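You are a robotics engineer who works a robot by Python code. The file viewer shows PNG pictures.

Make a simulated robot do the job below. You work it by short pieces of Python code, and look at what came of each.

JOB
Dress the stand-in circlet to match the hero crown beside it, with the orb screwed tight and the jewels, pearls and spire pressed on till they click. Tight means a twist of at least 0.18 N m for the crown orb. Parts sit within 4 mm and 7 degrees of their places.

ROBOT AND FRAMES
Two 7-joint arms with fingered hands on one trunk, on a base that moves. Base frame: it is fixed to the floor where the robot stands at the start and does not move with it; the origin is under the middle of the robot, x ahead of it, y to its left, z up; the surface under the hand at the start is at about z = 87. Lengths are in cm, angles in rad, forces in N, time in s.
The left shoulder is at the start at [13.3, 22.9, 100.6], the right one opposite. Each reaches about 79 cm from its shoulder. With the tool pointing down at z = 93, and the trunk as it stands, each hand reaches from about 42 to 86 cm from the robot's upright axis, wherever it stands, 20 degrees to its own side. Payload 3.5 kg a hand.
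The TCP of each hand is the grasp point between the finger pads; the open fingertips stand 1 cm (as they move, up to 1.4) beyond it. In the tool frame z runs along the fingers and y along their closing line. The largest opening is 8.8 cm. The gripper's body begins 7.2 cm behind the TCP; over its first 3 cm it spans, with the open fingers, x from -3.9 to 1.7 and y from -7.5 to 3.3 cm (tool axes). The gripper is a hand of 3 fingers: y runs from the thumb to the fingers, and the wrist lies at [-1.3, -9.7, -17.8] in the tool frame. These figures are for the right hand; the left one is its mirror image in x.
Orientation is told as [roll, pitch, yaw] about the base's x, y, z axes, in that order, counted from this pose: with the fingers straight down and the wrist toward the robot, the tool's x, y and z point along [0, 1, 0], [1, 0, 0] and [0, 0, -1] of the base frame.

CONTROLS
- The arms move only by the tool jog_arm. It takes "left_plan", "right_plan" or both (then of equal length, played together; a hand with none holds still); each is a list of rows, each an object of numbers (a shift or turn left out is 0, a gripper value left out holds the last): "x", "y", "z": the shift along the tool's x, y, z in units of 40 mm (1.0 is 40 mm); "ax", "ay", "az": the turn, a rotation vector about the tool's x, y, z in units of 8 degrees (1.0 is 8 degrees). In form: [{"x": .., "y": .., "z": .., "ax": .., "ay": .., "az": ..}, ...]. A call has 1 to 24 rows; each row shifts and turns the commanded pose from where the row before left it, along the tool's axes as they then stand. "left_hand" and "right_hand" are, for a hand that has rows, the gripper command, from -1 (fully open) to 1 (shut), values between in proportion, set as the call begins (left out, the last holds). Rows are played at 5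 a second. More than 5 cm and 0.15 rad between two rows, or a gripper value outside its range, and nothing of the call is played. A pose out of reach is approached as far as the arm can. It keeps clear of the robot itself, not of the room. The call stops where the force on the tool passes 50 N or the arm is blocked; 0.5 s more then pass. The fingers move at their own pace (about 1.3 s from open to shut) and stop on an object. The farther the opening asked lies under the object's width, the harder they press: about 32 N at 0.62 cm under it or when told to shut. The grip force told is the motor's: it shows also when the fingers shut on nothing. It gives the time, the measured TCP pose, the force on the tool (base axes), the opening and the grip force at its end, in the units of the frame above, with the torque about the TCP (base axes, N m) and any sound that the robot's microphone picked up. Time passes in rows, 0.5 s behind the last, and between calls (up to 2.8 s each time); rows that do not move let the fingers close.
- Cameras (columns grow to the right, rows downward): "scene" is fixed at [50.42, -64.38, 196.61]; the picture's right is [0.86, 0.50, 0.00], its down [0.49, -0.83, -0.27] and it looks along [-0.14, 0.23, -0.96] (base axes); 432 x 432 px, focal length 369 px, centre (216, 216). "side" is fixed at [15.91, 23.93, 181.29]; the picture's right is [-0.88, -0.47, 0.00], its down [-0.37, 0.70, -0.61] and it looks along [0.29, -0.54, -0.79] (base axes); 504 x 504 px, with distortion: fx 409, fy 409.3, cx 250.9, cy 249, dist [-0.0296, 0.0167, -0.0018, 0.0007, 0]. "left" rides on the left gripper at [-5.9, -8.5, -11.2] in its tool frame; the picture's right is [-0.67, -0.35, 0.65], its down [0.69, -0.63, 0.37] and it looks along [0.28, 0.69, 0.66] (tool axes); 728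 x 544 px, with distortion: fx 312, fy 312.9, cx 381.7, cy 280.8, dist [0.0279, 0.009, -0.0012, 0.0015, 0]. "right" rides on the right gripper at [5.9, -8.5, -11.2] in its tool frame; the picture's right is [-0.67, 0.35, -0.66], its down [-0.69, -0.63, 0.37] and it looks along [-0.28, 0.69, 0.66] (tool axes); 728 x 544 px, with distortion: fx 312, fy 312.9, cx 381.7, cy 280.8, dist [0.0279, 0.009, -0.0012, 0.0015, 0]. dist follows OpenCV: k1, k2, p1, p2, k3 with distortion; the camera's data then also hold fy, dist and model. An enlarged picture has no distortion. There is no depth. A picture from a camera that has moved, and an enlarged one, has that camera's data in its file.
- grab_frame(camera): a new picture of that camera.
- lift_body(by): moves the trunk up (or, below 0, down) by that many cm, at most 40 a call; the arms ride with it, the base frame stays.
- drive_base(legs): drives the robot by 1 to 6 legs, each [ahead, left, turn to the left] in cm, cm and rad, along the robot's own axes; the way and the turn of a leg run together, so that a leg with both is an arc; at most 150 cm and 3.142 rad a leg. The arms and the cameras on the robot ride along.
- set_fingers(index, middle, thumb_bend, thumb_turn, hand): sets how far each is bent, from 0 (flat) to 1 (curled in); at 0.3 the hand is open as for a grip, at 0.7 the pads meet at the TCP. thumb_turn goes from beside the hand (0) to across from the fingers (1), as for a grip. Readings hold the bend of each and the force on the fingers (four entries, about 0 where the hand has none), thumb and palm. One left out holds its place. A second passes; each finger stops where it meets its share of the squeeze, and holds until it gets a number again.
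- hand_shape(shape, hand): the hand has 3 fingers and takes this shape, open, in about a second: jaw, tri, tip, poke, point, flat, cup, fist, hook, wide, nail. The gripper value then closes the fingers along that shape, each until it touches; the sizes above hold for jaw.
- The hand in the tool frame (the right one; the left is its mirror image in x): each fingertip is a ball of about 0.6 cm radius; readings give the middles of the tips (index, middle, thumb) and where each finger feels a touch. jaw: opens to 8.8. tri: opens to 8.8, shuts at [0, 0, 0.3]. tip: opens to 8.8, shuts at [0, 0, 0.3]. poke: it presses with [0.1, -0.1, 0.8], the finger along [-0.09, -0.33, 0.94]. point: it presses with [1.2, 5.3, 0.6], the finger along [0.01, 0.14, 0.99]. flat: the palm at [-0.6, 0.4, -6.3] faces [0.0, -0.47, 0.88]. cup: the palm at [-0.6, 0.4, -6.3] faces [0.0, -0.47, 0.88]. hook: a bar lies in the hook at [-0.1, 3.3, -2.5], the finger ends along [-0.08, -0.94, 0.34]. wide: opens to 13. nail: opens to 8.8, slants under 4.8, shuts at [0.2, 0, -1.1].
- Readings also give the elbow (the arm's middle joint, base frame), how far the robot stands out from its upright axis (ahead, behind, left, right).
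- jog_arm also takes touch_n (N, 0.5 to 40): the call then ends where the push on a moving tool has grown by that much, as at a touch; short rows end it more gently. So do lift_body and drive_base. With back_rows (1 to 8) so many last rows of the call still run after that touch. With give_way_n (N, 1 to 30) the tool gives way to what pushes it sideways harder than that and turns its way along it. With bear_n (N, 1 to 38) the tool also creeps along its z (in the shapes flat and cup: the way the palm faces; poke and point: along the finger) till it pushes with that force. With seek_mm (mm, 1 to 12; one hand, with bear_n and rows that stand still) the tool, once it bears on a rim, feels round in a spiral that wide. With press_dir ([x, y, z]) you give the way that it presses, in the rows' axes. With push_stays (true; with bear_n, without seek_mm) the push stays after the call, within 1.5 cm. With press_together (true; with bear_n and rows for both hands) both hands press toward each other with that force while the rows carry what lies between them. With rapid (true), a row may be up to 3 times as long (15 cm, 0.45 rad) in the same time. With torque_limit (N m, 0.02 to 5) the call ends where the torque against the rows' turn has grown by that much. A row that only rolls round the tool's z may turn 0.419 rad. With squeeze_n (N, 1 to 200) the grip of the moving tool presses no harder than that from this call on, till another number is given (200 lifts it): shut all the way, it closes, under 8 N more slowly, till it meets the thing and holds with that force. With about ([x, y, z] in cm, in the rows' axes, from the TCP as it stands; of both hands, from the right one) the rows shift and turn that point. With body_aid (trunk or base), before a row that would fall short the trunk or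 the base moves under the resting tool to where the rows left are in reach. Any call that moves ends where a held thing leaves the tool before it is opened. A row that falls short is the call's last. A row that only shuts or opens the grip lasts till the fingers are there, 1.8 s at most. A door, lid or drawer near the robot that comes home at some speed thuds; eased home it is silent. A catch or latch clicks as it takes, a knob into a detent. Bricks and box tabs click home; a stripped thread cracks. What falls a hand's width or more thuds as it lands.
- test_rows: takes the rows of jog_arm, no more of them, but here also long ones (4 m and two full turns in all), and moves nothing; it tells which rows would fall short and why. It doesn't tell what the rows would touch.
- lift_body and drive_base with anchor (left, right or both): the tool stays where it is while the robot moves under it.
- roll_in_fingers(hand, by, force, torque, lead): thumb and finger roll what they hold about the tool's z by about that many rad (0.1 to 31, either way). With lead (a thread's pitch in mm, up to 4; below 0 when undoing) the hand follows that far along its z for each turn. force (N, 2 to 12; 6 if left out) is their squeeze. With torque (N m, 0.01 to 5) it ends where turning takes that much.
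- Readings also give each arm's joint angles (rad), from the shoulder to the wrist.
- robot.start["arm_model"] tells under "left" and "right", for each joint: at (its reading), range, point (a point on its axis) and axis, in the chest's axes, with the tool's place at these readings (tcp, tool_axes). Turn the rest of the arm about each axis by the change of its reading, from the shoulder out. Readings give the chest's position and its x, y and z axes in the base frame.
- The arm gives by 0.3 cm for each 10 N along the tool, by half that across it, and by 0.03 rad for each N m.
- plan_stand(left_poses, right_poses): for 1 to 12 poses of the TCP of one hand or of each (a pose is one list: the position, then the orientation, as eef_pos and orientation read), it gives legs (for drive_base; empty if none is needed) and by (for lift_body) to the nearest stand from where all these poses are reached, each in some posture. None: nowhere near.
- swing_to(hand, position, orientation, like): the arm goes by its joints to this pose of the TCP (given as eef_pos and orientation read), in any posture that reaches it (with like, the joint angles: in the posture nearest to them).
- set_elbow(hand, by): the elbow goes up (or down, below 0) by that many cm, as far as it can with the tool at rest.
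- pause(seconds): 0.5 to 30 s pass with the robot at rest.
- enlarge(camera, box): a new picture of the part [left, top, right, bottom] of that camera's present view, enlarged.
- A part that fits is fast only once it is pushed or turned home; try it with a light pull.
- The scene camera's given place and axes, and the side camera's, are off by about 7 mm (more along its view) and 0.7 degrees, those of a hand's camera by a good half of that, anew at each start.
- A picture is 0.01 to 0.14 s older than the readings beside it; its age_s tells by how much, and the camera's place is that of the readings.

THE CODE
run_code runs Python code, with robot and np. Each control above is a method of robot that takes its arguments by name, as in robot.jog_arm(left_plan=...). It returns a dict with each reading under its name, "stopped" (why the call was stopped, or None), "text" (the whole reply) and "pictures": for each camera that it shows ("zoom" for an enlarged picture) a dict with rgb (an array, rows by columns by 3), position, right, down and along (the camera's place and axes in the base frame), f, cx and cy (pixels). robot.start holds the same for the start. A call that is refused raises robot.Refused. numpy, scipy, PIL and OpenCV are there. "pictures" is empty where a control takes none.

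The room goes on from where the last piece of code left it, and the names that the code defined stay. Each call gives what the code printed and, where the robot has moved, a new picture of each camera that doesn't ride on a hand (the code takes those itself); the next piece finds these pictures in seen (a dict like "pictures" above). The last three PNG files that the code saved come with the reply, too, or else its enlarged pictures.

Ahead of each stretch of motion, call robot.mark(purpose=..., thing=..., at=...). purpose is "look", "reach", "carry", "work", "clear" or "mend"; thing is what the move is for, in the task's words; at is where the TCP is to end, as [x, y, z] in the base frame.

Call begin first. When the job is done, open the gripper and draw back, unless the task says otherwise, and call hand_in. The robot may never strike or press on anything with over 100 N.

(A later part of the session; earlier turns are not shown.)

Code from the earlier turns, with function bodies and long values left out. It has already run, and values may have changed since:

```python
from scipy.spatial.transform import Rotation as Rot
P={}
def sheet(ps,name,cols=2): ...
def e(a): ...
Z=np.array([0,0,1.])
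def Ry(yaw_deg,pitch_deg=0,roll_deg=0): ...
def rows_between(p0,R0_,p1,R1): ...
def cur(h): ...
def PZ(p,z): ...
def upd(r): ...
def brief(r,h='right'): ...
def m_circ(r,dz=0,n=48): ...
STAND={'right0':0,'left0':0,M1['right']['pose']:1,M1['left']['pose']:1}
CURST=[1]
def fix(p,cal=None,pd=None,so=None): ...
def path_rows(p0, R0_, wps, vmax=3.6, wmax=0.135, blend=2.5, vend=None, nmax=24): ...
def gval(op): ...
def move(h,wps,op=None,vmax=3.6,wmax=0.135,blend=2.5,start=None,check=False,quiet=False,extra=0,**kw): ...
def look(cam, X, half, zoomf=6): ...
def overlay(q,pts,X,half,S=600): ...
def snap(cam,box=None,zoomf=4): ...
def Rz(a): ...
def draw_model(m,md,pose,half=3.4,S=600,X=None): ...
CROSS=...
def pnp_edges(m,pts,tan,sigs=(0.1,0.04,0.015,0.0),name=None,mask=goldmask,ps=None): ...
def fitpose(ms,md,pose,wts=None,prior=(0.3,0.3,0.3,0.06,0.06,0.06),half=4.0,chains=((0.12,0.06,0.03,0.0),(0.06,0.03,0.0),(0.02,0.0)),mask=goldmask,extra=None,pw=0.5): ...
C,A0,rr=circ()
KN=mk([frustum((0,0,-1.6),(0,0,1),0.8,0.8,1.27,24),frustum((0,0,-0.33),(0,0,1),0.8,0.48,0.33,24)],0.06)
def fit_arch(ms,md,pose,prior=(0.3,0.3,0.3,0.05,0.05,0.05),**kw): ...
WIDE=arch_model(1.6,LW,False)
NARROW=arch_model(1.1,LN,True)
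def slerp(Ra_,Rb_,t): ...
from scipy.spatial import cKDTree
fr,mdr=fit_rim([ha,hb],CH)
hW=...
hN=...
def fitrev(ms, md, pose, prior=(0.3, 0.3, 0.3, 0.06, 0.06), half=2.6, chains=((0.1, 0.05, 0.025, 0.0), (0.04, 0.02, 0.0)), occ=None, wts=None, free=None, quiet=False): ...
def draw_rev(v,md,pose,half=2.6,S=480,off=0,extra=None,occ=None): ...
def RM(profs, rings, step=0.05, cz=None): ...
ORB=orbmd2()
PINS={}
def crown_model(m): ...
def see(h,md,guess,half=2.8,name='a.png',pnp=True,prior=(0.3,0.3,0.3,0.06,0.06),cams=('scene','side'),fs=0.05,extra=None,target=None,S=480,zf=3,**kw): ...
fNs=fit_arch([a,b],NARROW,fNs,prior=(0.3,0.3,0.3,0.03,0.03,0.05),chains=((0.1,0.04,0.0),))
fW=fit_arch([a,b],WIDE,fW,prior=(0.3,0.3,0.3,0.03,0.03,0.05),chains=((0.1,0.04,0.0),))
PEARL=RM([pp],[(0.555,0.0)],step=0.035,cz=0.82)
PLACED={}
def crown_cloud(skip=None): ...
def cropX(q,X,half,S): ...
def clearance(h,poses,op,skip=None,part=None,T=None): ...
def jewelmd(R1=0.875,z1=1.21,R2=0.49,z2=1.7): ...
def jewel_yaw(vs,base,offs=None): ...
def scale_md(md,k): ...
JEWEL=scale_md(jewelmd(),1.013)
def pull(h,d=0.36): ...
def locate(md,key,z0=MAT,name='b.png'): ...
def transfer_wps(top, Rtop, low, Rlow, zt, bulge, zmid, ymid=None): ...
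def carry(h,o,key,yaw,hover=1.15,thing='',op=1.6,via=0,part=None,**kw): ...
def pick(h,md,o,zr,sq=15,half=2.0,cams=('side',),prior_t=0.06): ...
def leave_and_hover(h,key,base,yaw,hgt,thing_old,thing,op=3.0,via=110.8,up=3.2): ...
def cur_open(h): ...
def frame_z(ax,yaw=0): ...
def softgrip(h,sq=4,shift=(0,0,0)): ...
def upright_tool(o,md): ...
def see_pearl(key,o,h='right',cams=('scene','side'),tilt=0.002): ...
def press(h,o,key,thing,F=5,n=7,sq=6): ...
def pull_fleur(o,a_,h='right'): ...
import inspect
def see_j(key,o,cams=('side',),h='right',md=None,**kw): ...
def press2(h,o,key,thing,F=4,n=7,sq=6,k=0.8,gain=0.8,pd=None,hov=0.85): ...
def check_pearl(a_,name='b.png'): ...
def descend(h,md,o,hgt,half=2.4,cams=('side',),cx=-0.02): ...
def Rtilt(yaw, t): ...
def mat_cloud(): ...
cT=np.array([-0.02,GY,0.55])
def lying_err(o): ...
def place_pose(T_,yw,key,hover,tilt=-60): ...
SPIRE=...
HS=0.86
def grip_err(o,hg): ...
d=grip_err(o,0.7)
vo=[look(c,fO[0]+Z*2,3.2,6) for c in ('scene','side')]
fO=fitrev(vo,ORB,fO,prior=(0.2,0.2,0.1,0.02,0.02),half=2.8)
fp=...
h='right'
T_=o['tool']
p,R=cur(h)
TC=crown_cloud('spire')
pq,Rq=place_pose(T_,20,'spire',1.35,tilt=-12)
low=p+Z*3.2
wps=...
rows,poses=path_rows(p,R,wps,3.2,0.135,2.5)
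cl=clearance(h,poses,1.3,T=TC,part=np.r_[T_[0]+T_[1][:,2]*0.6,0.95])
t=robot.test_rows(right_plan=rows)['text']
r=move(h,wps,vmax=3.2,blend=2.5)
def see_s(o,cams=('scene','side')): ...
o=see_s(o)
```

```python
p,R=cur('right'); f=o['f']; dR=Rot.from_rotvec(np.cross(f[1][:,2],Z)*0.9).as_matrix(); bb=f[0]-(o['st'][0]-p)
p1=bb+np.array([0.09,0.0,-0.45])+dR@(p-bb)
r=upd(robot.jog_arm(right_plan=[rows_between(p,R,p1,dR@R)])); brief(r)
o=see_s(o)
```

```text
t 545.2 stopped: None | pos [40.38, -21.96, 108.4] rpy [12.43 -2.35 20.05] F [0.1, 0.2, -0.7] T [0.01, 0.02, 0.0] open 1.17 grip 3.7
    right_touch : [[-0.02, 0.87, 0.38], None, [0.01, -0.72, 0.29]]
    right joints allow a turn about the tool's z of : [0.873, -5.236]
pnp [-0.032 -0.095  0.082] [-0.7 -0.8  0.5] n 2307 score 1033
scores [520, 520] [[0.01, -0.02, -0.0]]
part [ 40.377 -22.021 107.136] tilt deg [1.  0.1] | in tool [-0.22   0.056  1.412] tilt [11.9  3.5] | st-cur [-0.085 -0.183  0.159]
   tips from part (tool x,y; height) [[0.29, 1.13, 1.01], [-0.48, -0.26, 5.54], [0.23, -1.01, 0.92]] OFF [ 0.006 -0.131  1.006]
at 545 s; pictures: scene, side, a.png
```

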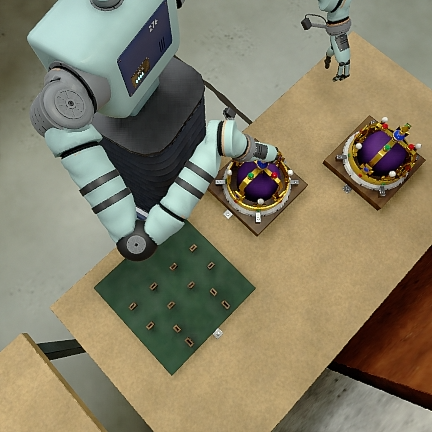

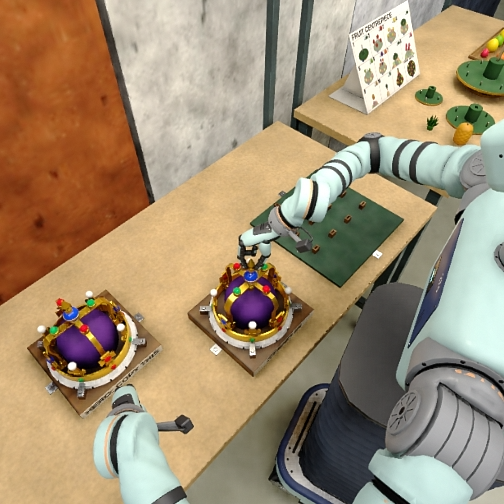

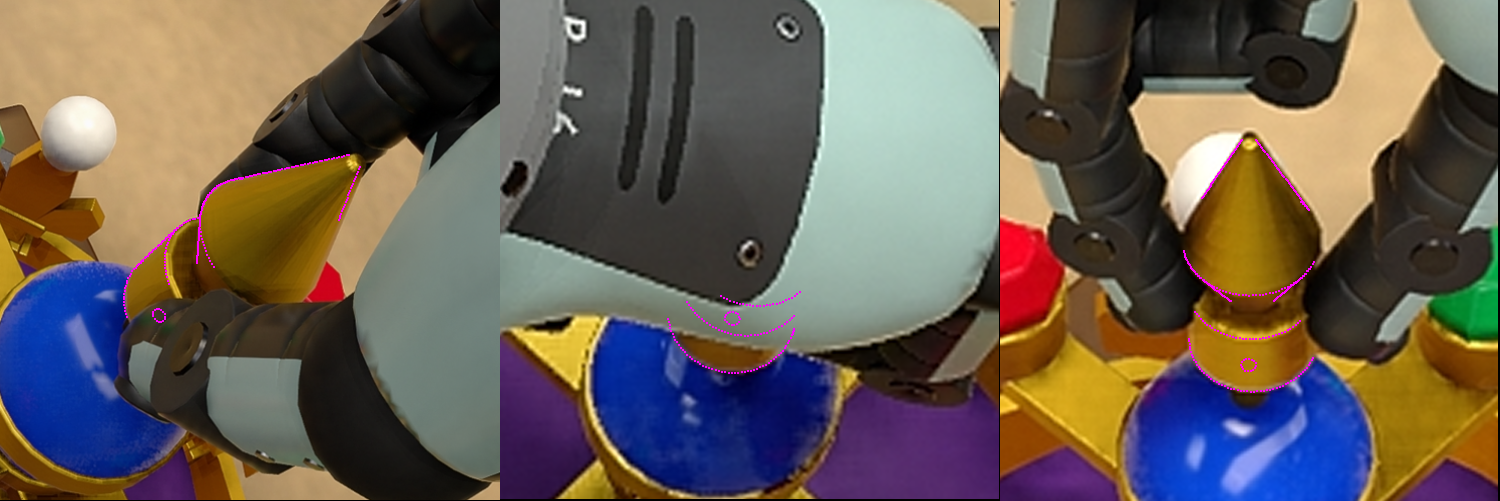

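```python
p,R=cur('right')
robot.mark(purpose='work',thing='spire',at=[float(x) for x in p-Z*1.0])
rows=[rows_between(p,R,p+np.array([0,dy,-dz]),R) for dy,dz in ((0.12,0.18),(0,0.2),(0,0.2),(0,0.16),(0,0.14),(0,0.12),(0,0.1),(0,0.08),(0,0.08))]
r=upd(robot.jog_arm(right_plan=rows,touch_n=4,squeeze_n=6)); brief(r); print(r['right_finger forces'],p[2]-cur('right')[0][2])
o=see_s(o)
```

```text
t 547.4 stopped: stopped in row 9 (right hand): the force on the tool changed by as much as was asked; the commanded pose now lies on the row's line, as far along as the tool got | pos [40.23, -22.05, 107.44] rpy [12.38 -2.29 20.05] F [1.6, -0.3, 0.9] T [-0.02, -0.02, -0.01] open 0.98 grip 5.8
    right_touch : [[0.01, 0.89, 0.45], None, [0.11, -0.59, 0.42]]
    right joints allow a turn about the tool's z of : [0.873, -5.236]
    heard : snap
    stopped in row 9 (right hand) : the force on the tool changed by as much as was asked; the commanded pose now lies on the row's line, as far along as the tool got
[6.4, 0.0, 0.1, 0.0, 5.1, 0.1] 0.960000000000008
pnp [0.023 0.04  0.111] [-0.9  1.1  1.9] n 2309 score 1036
scores [553, 553] [[-0.03, -0.01, -0.05]]
part [ 40.346 -21.885 106.135] tilt deg [-0.2  0.3] | in tool [-0.242  0.114  1.397] tilt [12.6  2.3] | st-cur [-0.023  0.048  0.106]
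   tips from part (tool x,y; height) [[0.28, 1.14, 0.93], [-0.45, -0.29, 5.75], [0.38, -1.27, 0.91]] OFF [-0.024  0.005  0.005]
at 547 s; pictures: scene, side, a.png
```

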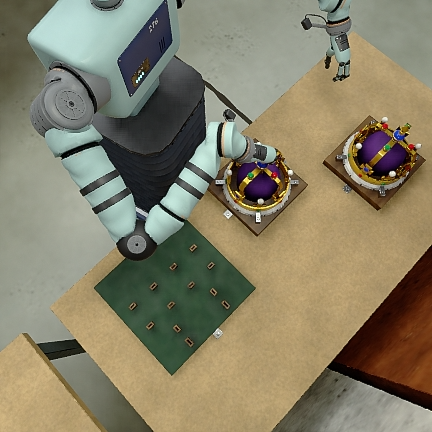

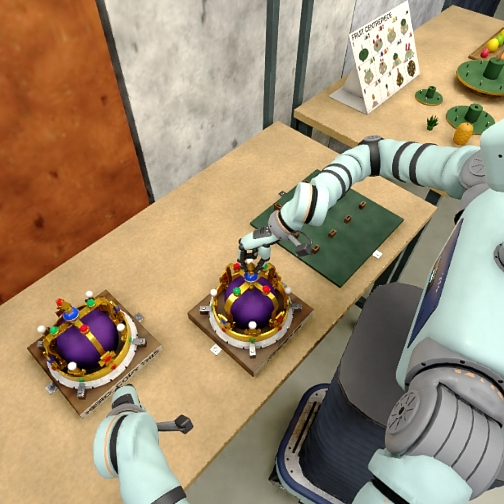

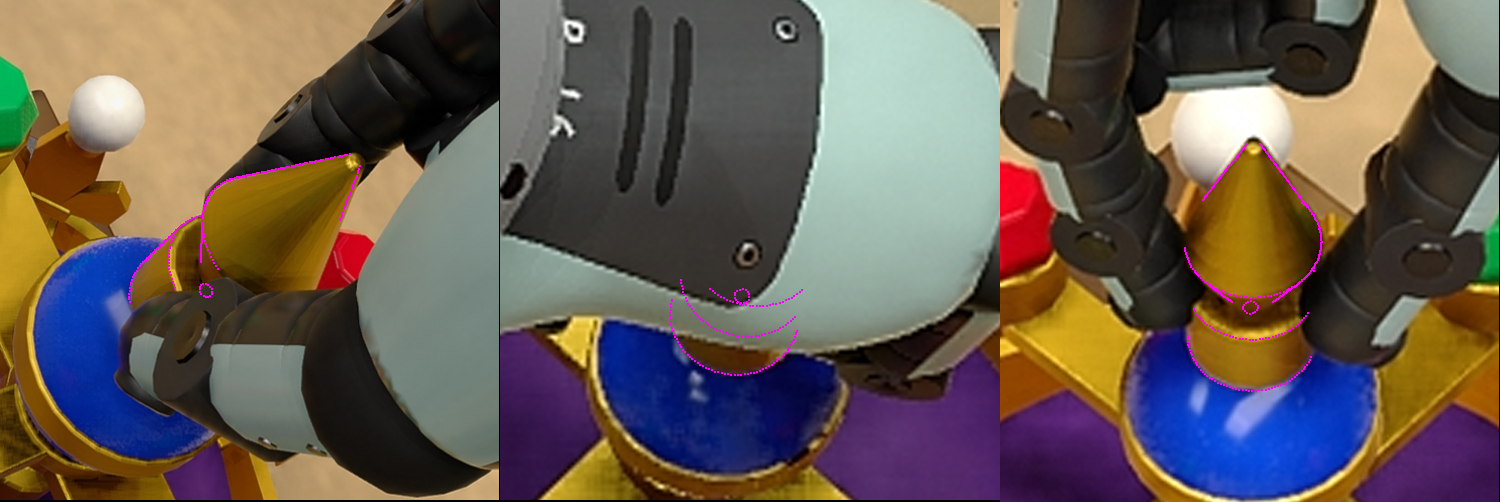

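```python
r=pull('right',0.26)
o=see_s(o)
```

```text
pull: rose 0.0799999999999983 F [1.28, -0.11, -2.69] [0.8, -0.4, -1.5] open 0.96 heard None
pnp [0.158 0.01  0.155] [0.1 4.1 0. ] n 2317 score 1011
scores [548, 548] [[-0.06, -0.03, -0.08]]
part [ 40.31  -21.909 106.113] tilt deg [-0.   0.2] | in tool [-0.259  0.093  1.483] tilt [12.5  2.2] | st-cur [ 0.034 -0.072  0.093]
   tips from part (tool x,y; height) [[0.3, 1.16, 1.02], [-0.43, -0.27, 5.84], [0.4, -1.25, 1.0]] OFF [-0.06  -0.019 -0.017]
at 549 s; pictures: scene, side, a.png
```

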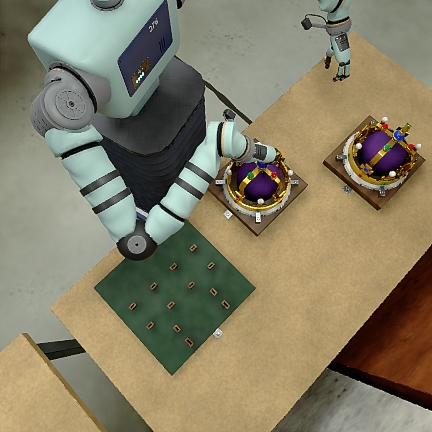

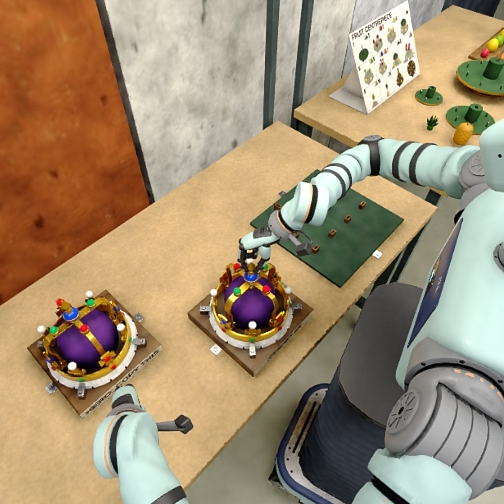

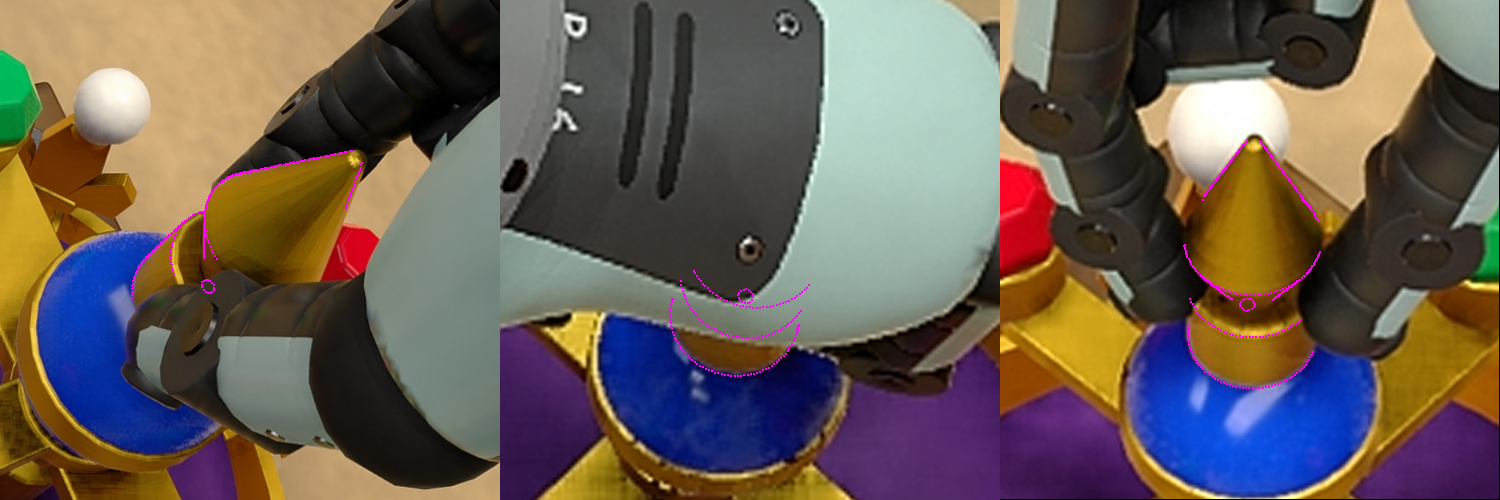

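```python
h='right'; PLACED['spire']=1; p,R=cur(h)
end=np.array([39.0,-45.0,108.0]); Re=Ry(55)
wps=[(p+Z*5.6,R),(np.array([40,-32,113.5]),slerp(R,Re,0.45)),(end,Re)]
rows,poses=path_rows(p,R,wps,3.5,0.135,2.0); Tsp=cKDTree(np.array([PINS['spire']+Z*z+r_*e(a_) for z,r_ in ((0.3,0.78),(1.1,0.78),(2.05,0.82),(2.5,0.65),(3,0.46),(3.5,0.28),(4.05,0.1)) for a_ in range(0,360,20)]))
cl=clearance(h,poses,3.6,T=Tsp); t=robot.test_rows(right_plan=rows)['text']; print([c[0] for c in cl],t[:100])
assert 'every row' in t and min(c[0] for c in cl)>0.6
robot.mark(purpose='clear',thing='spire',at=[float(x) for x in end])
r=upd(robot.jog_arm(right_plan=[{'x':0.0}],right_hand=gval(3.8))); print('released',r['right_opening'],r['right_finger forces'],r.get('heard'))
r=move(h,wps,op=7.0,vmax=3.5,blend=2.0)
v=[look(c,PZ(C,100),13,6) for c in ('scene','side')]; vh=[look(c,PZ(fr[0],100),13,6) for c in ('scene','side')]
sheet([cropX(x,PZ(C,100),13,700) if False else overlay(fix(x),np.zeros((0,3))+PZ(C,100),PZ(C,100),13,700)[0] for x in v]+[overlay(fix(x),np.zeros((0,3)),PZ(fr[0],100),13,700)[0] for x in vh],'a.png',2)
```

```text
[0.8, 1.7, 2.7, 4.3, 6.8, 9.4, 11.5, 13.7, 16.0, 17.5, 18.3] every row is in reach
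right fingertips at the last pose, as now bent (base frame): [[39.8, -44.0, 10
released 3.69 [0.1, 0.0, 0.0, 0.1, 0.0, 0.1] None
t 553.6 stopped: None | pos [39.03, -45.01, 108.01] rpy [-0.11  0.   55.12] F [0.1, 0.8, 0.2] T [-0.01, 0.01, 0.04] open 7.13 grip 0.0
    right joints allow a turn about the tool's z of : [1.745, -4.363]
   rows 11 err [ 0.03 -0.01  0.01] deg [-0.07 -0.09  0.12] q [0.522, 1.316, -0.552, 2.126, 1.789, -1.148, 0.14] tips [[0.02, 4.18, 0.35], [-0.76, -0.36, -4.04], [0.04, -4.28, 0.31]]
at 554 s; pictures: scene, side, a.png
```

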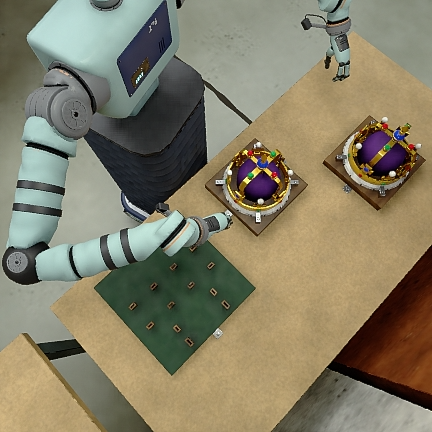

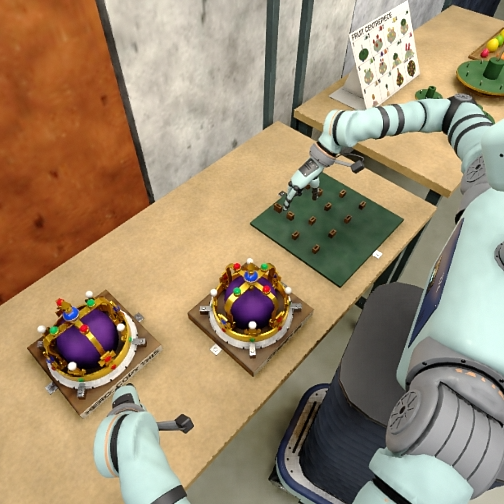

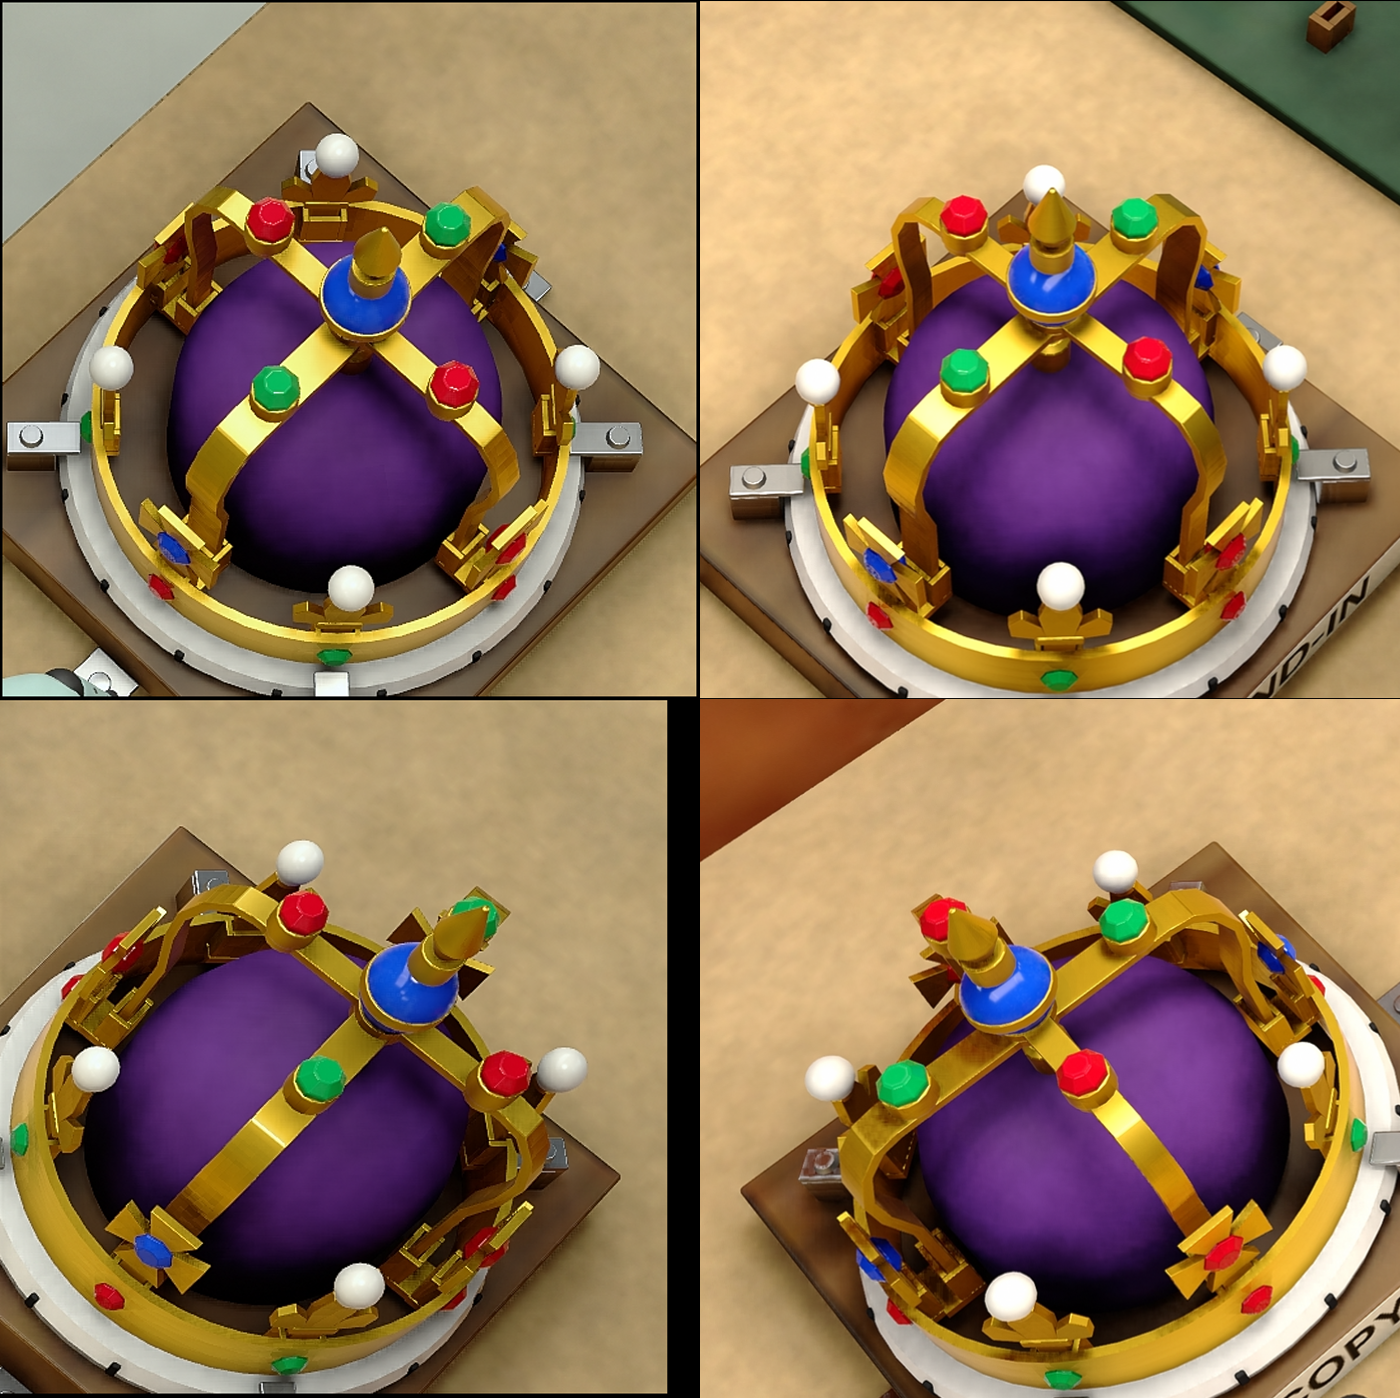

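```python
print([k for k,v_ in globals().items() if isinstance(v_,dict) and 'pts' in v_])
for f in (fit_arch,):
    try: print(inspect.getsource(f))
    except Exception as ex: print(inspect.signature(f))
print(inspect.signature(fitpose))
HC=np.array([69.005,4.62,93.54]); dH=HC-C
def both(md,X,half,R_=np.eye(3),pr=(0.3,0.3,0.3,0.05,0.05)):
    out=[]
    for off_ in (0*dH,dH):
        vs=[look(c,X+off_+Z*md['cz'],half+1.5,6) for c in ('scene','side')]
        R1=jewel_yaw(vs,X+off_) if md is JEWEL else R_
        f_=fitrev(vs,md,(X+off_,R1),prior=pr,half=half,quiet=True); out.append((f_[0]-off_,np.degrees(f_[1][:2,2])))
    return out
for k,md,X,hf in [('orb',ORB,fO[0],2.6),('spire',SPIRE,PINS['spire'],2.8)]+[(k,JEWEL,PINS[k],1.6) for k in ('g+','g-','r+','r-')]+[(k,PEARL,PZ(P['S'+k[1:]],97.44),1.6) for k in ('p45','p135','p225','p315')]:
    (a_,ta),(b_,tb)=both(md,X,hf,pr=(0.3,0.3,0.3,0.05,0.05) if md is not PEARL else (0.3,0.3,0.3,0.002,0.002))
    print('%-6s mine-hero mm'%k,((a_-b_)*10).round(1),'tilt mine',ta.round(1),'hero',tb.round(1))
```

```text
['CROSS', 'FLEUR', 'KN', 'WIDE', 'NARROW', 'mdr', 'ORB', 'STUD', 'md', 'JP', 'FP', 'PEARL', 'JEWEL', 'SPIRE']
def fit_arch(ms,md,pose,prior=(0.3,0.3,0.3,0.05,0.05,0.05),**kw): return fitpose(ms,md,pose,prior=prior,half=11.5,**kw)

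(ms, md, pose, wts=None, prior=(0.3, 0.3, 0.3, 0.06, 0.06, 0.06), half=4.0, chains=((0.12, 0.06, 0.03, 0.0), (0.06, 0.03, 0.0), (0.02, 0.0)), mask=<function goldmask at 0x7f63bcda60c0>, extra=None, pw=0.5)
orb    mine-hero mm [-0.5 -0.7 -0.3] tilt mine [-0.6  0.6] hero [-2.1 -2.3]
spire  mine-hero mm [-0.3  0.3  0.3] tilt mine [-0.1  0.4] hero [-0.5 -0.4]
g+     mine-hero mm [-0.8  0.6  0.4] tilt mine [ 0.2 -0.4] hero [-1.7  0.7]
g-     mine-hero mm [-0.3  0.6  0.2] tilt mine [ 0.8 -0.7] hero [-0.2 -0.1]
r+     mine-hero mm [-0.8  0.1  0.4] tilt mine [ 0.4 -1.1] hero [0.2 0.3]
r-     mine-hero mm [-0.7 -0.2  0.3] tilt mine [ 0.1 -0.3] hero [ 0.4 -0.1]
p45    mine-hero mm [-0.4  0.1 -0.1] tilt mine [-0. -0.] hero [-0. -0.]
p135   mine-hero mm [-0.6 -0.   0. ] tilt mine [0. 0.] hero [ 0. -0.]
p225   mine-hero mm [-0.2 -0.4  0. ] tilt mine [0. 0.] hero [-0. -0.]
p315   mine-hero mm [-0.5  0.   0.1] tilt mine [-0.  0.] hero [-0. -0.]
at 554 s; pictures: 4608_zoom.png, 4609_zoom.png, 4610_zoom.png
```

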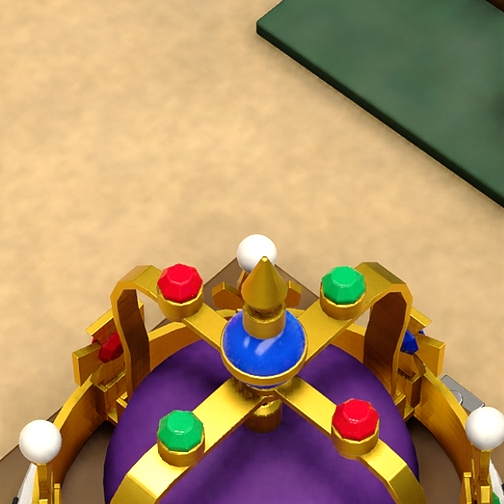

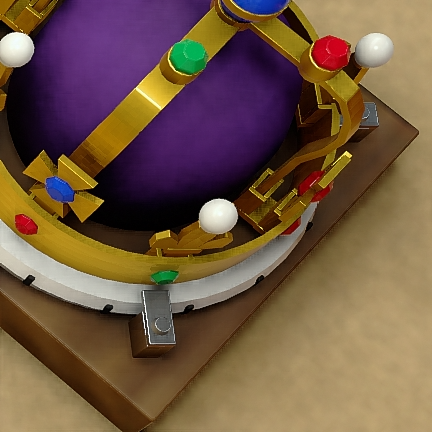

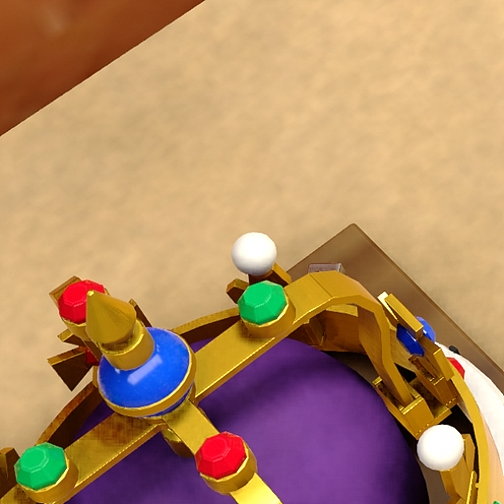

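```python
print(CROSS['pts'].min(0),CROSS['pts'].max(0))
zt=92.92-92.63+97.43
ims=[]
mr=snap('right',[0,0,728,544],3); STAND.setdefault(mr['pose'],CURST[0]); pnp_edges(mr,*crown_model(mr),ps=(0.15,0.002))
zc=-CROSS['pts'][:,2].min()+93.52-1.77
for a_ in (0,90,180,270):
    for nm,off_ in (('mine',0*dH),('hero',dH)):
        X=PZ(P['S%d'%a_],95.6)+off_; vs=[look(c_,X,4.5,6) for c_ in ('scene','side')]
        f_=fitpose(vs,CROSS,(PZ(P['S%d'%a_],zc)+off_,Rz(A0+a_+90)),prior=(0.2,0.15,0.2,0.06,0.03,0.03),half=4.0,chains=((0.12,0.06,0.02,0.0),(0.05,0.02,0.0)))
        Rk=Rz(A0+a_); print(a_,nm,'origin (radial,tang,z)',Rk.T@(f_[0]-off_-PZ(P['S%d'%a_],zc)),'lean',np.degrees(Rk.T@f_[1][:,2])[:2].round(1))
        if nm=='mine': ims+=[draw_model(v,CROSS,f_,3.5,330) for v in vs]
sheet(ims,'a.png',4)
for md,f0,fh,nm in ((WIDE,fW,hW,'wide'),(NARROW,fNs,hN,'narrow')):
    f_=fit_arch(v,md,f0,prior=(0.2,0.2,0.2,0.02,0.02,0.02)); print(nm,'mine-hero mm',((f_[0]+dH-fh[0])*10).round(1),'tilt',np.degrees(f_[1][:2,2]).round(1))
sheet([overlay(fix(mr),np.zeros((0,3)),PZ(C,100),13,800)[0]],'b.png',1)
```

```text
[-1.9  -0.2  -5.97] [1.9 0.2 0. ]
pnp [ 0.04  -0.182  0.112] [1.6 5.3 1.4] n 2495 score 1139
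scores [377, 377]
0 mine origin (radial,tang,z) [-0.022 -0.006  0.017] lean [ 0.1 -0.6]
scores [373, 400]
0 hero origin (radial,tang,z) [-0.002 -0.003  0.007] lean [-0.4 -0.4]
scores [395, 395]
90 mine origin (radial,tang,z) [0.289 0.028 0.01 ] lean [3.7 1. ]
scores [376, 373]
90 hero origin (radial,tang,z) [ 0.029 -0.008  0.003] lean [-0.2  0.2]
scores [359, 359]
180 mine origin (radial,tang,z) [-0.006  0.03   0.036] lean [0.1 0.3]
scores [533, 533]
180 hero origin (radial,tang,z) [ 0.005 -0.011  0.061] lean [ 0.3 -0. ]
scores [366, 366]
270 mine origin (radial,tang,z) [-0.002  0.001  0.04 ] lean [-0.1  0.6]
scores [552, 552]
270 hero origin (radial,tang,z) [ 0.012 -0.     0.007] lean [0.3 0.1]
scores [810, 810, 810]
wide mine-hero mm [-0.1  0.4  0.4] tilt [0. 0.]
scores [812, 812, 812]
narrow mine-hero mm [-0.7 -0.3  0.4] tilt [ 0.  -0.1]
at 554 s; pictures: a.png, b.png
```

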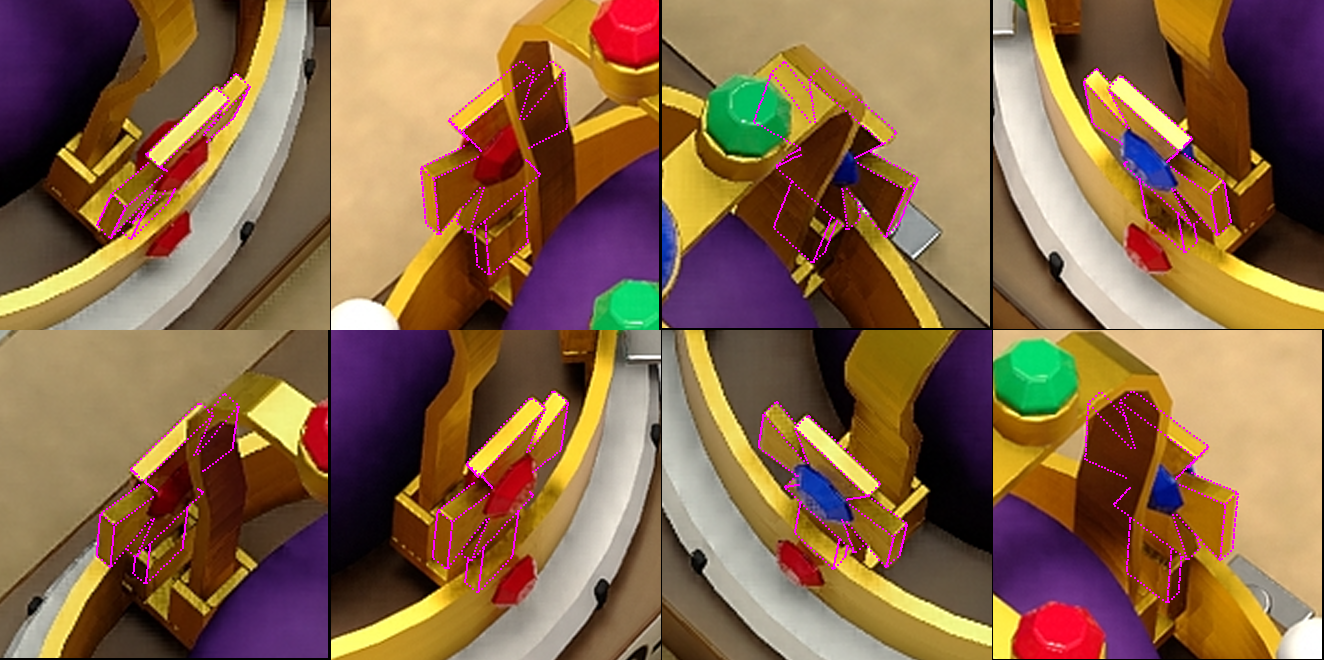

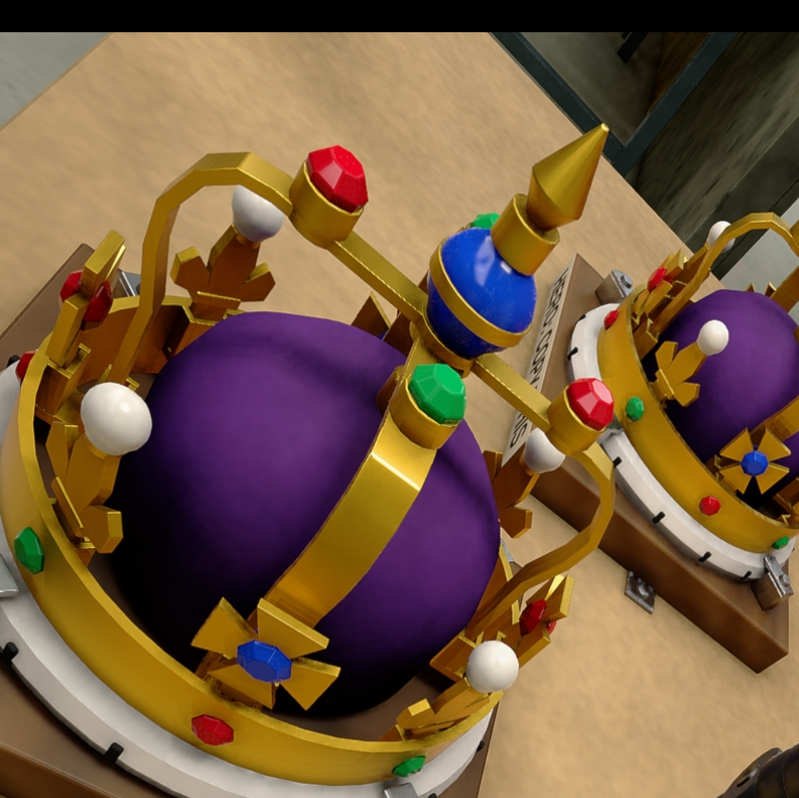

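```python
import cv2
from scipy.optimize import least_squares
def purple_edge(m):
    im=m['rgb'].astype(float); r_,g_,b_=im[...,0],im[...,1],im[...,2]
    pm=((b_>g_*1.6+6)&(r_>g_*1.25+3)&(b_>r_*0.95)&(r_>0.45*b_)).astype(np.uint8); pm=cv2.morphologyEx(pm,cv2.MORPH_OPEN,np.ones((3,3),np.uint8))
    gold=cv2.dilate(((r_>b_*2.6+10)&(g_>b_*1.7)).astype(np.uint8),np.ones((9,9),np.uint8))
    n,lab,stt,_=cv2.connectedComponentsWithStats(pm); pm=np.isin(lab,[i for i in range(1,n) if stt[i,4]>400]).astype(np.uint8)
    ed=(pm-cv2.erode(pm,np.ones((3,3),np.uint8)))>0; br=cv2.erode(im.sum(2).astype(np.float32),np.ones((5,5),np.uint8))
    ys,xs=np.nonzero(ed&(gold==0)); return np.c_[xs,ys].astype(float)
res={}; ims=[]
prof=[(6.3*np.sin(t),6.0*np.cos(t)) for t in np.linspace(1.57,0.1,12)]
DOME=RM([prof],[],step=0.15,cz=3.0)
for nm,X in (('mine',C),('hero',HC)):
    vs=[look(c,PZ(X,96),8,6) for c in ('scene','side')]
    ims+=[draw_rev(x,DOME,(PZ(X,93.5),np.eye(3)),8,450) for x in vs]
sheet(ims,'a.png',4)
print(KN['pts'].min(0),KN['pts'].max(0))
ims=[]
for nm,X in (('mine',C),('hero',HC)):
    vs=[look(c,PZ(X,100.5),3,6) for c in ('scene','side')]
    ex=np.array([PZ(X,z) for z in np.linspace(99,102.5,36)])
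    ims+=[overlay(fix(x),ex,PZ(X,100.5),2.5,450)[0] for x in vs]
sheet(ims,'b.png',4)
```

```text
Traceback (most recent call last):
  File "code246", line 12, in <module>
    DOME=RM([prof],[],step=0.15,cz=3.0)
  File "code130", line 7, in RM
    md=revmodel([],rings,step); md['profs']=profs; md['step']=step; md['parts']=[]
  File "code124", line 8, in revmodel
    return dict(parts=[lathe(s) for s in solids],pts=np.concatenate(pts),tan=np.concatenate(tan))
                                                     ~~~~~~~~~~~~~~^^^^^
ValueError: need at least one array to concatenate
at 554 s; pictures: none, as the robot has not moved
```

```python
ims=[]
DOME=RM([prof],[(6.3,0.0)],step=0.15,cz=3.0)
for nm,X in (('mine',C),('hero',HC)):
    vs=[look(c,PZ(X,96),8,6) for c in ('scene','side')]
    ims+=[draw_rev(x,DOME,(PZ(X,93.5),np.eye(3)),8,650) for x in vs]
sheet(ims,'a.png',2)
ims=[]
for nm,X in (('mine',C),('hero',HC)):
    vs=[look(c,PZ(X,100.5),3,6) for c in ('scene','side')]
    ex=np.array([PZ(X,z) for z in np.linspace(99,102.5,8)])
    ims+=[overlay(fix(x),ex,PZ(X,100.5),2.5,450)[0] for x in vs]
sheet(ims,'b.png',4)
```

```text
at 554 s; pictures: a.png, b.png
```

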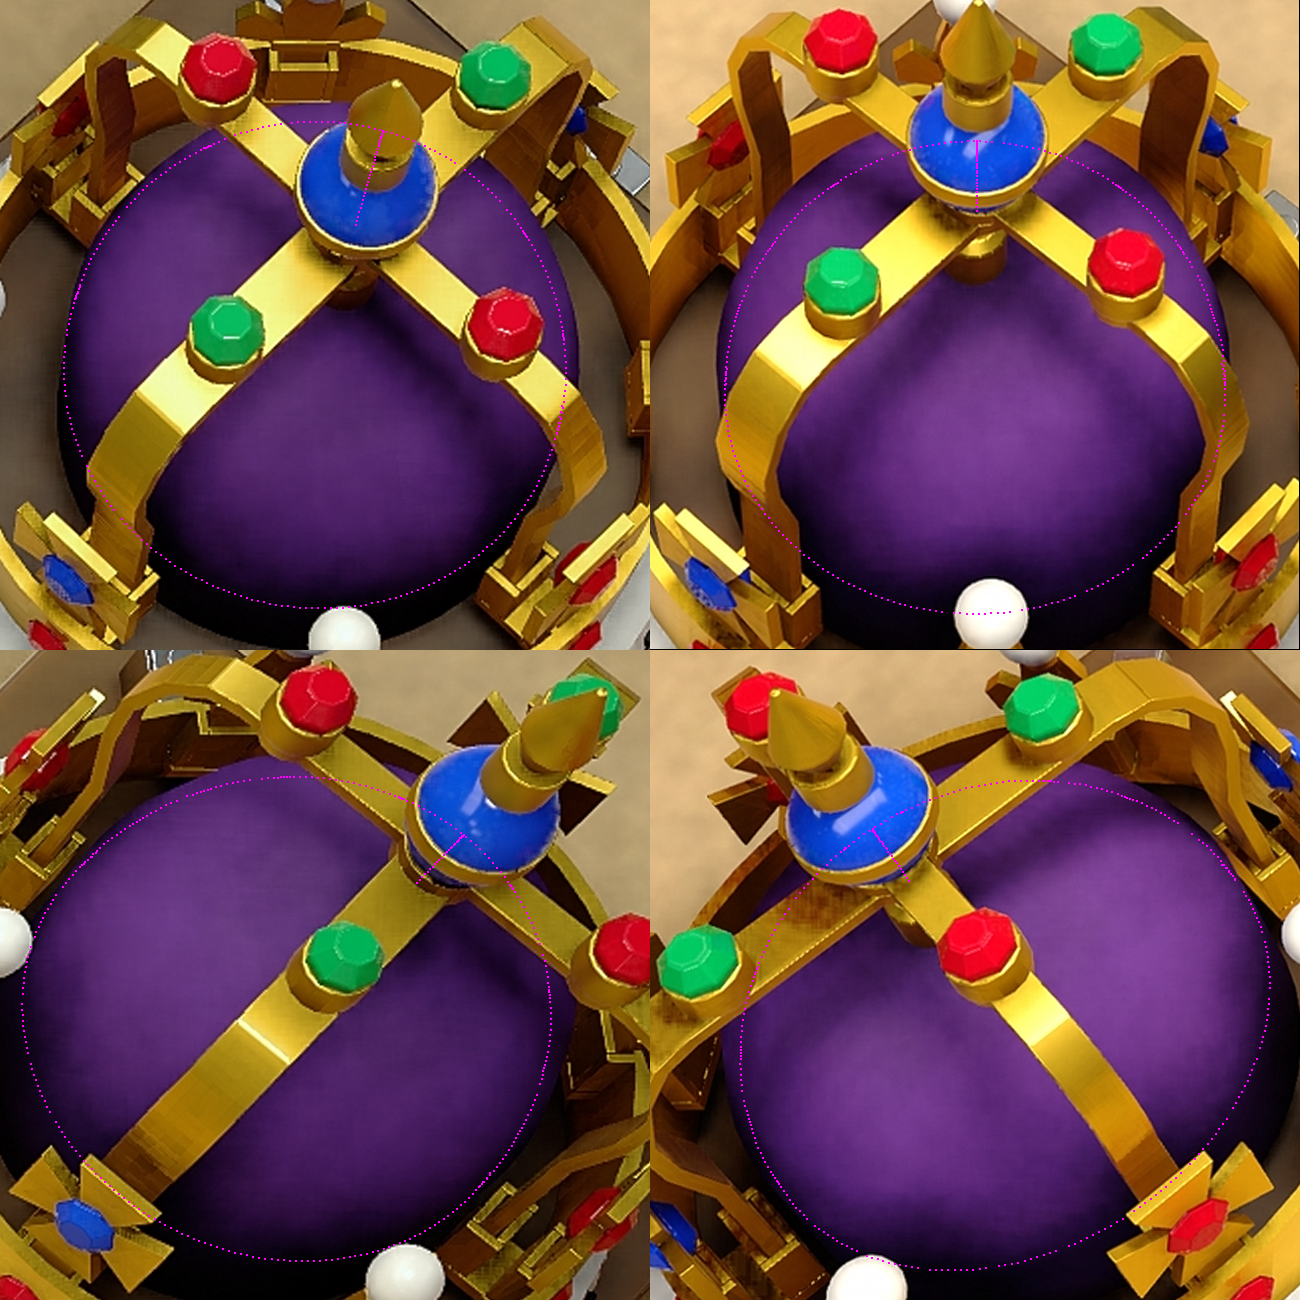

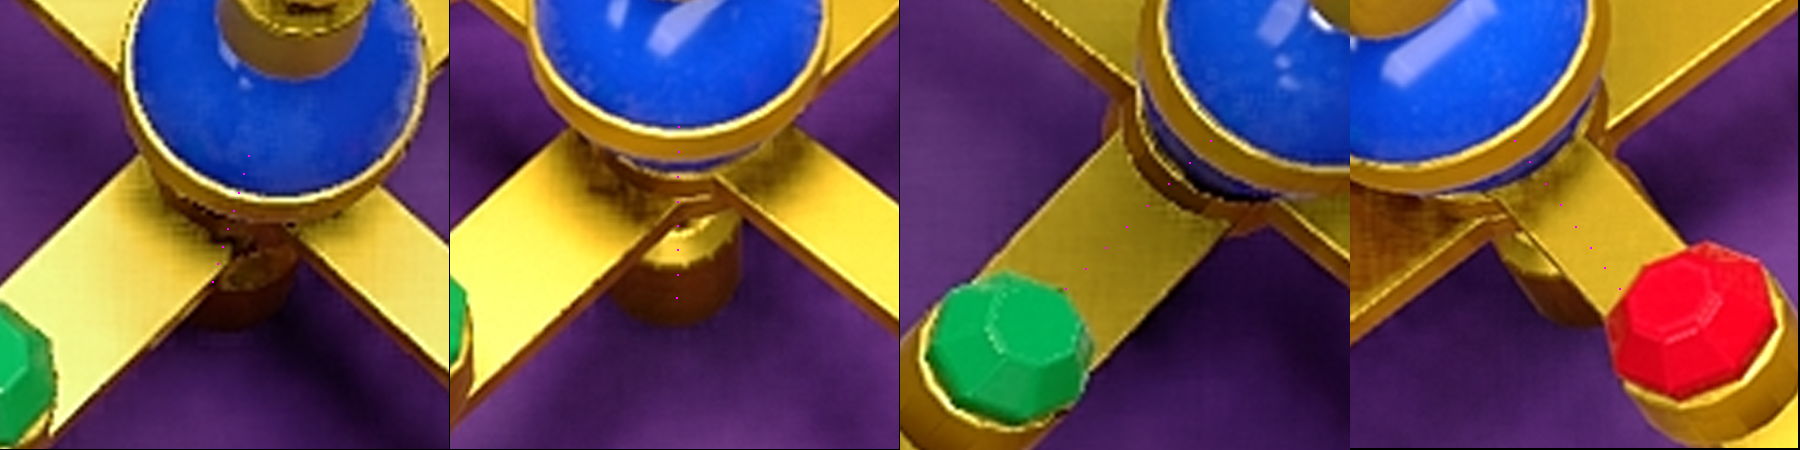

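Request:
hand_in()

```text
Handed in.
```

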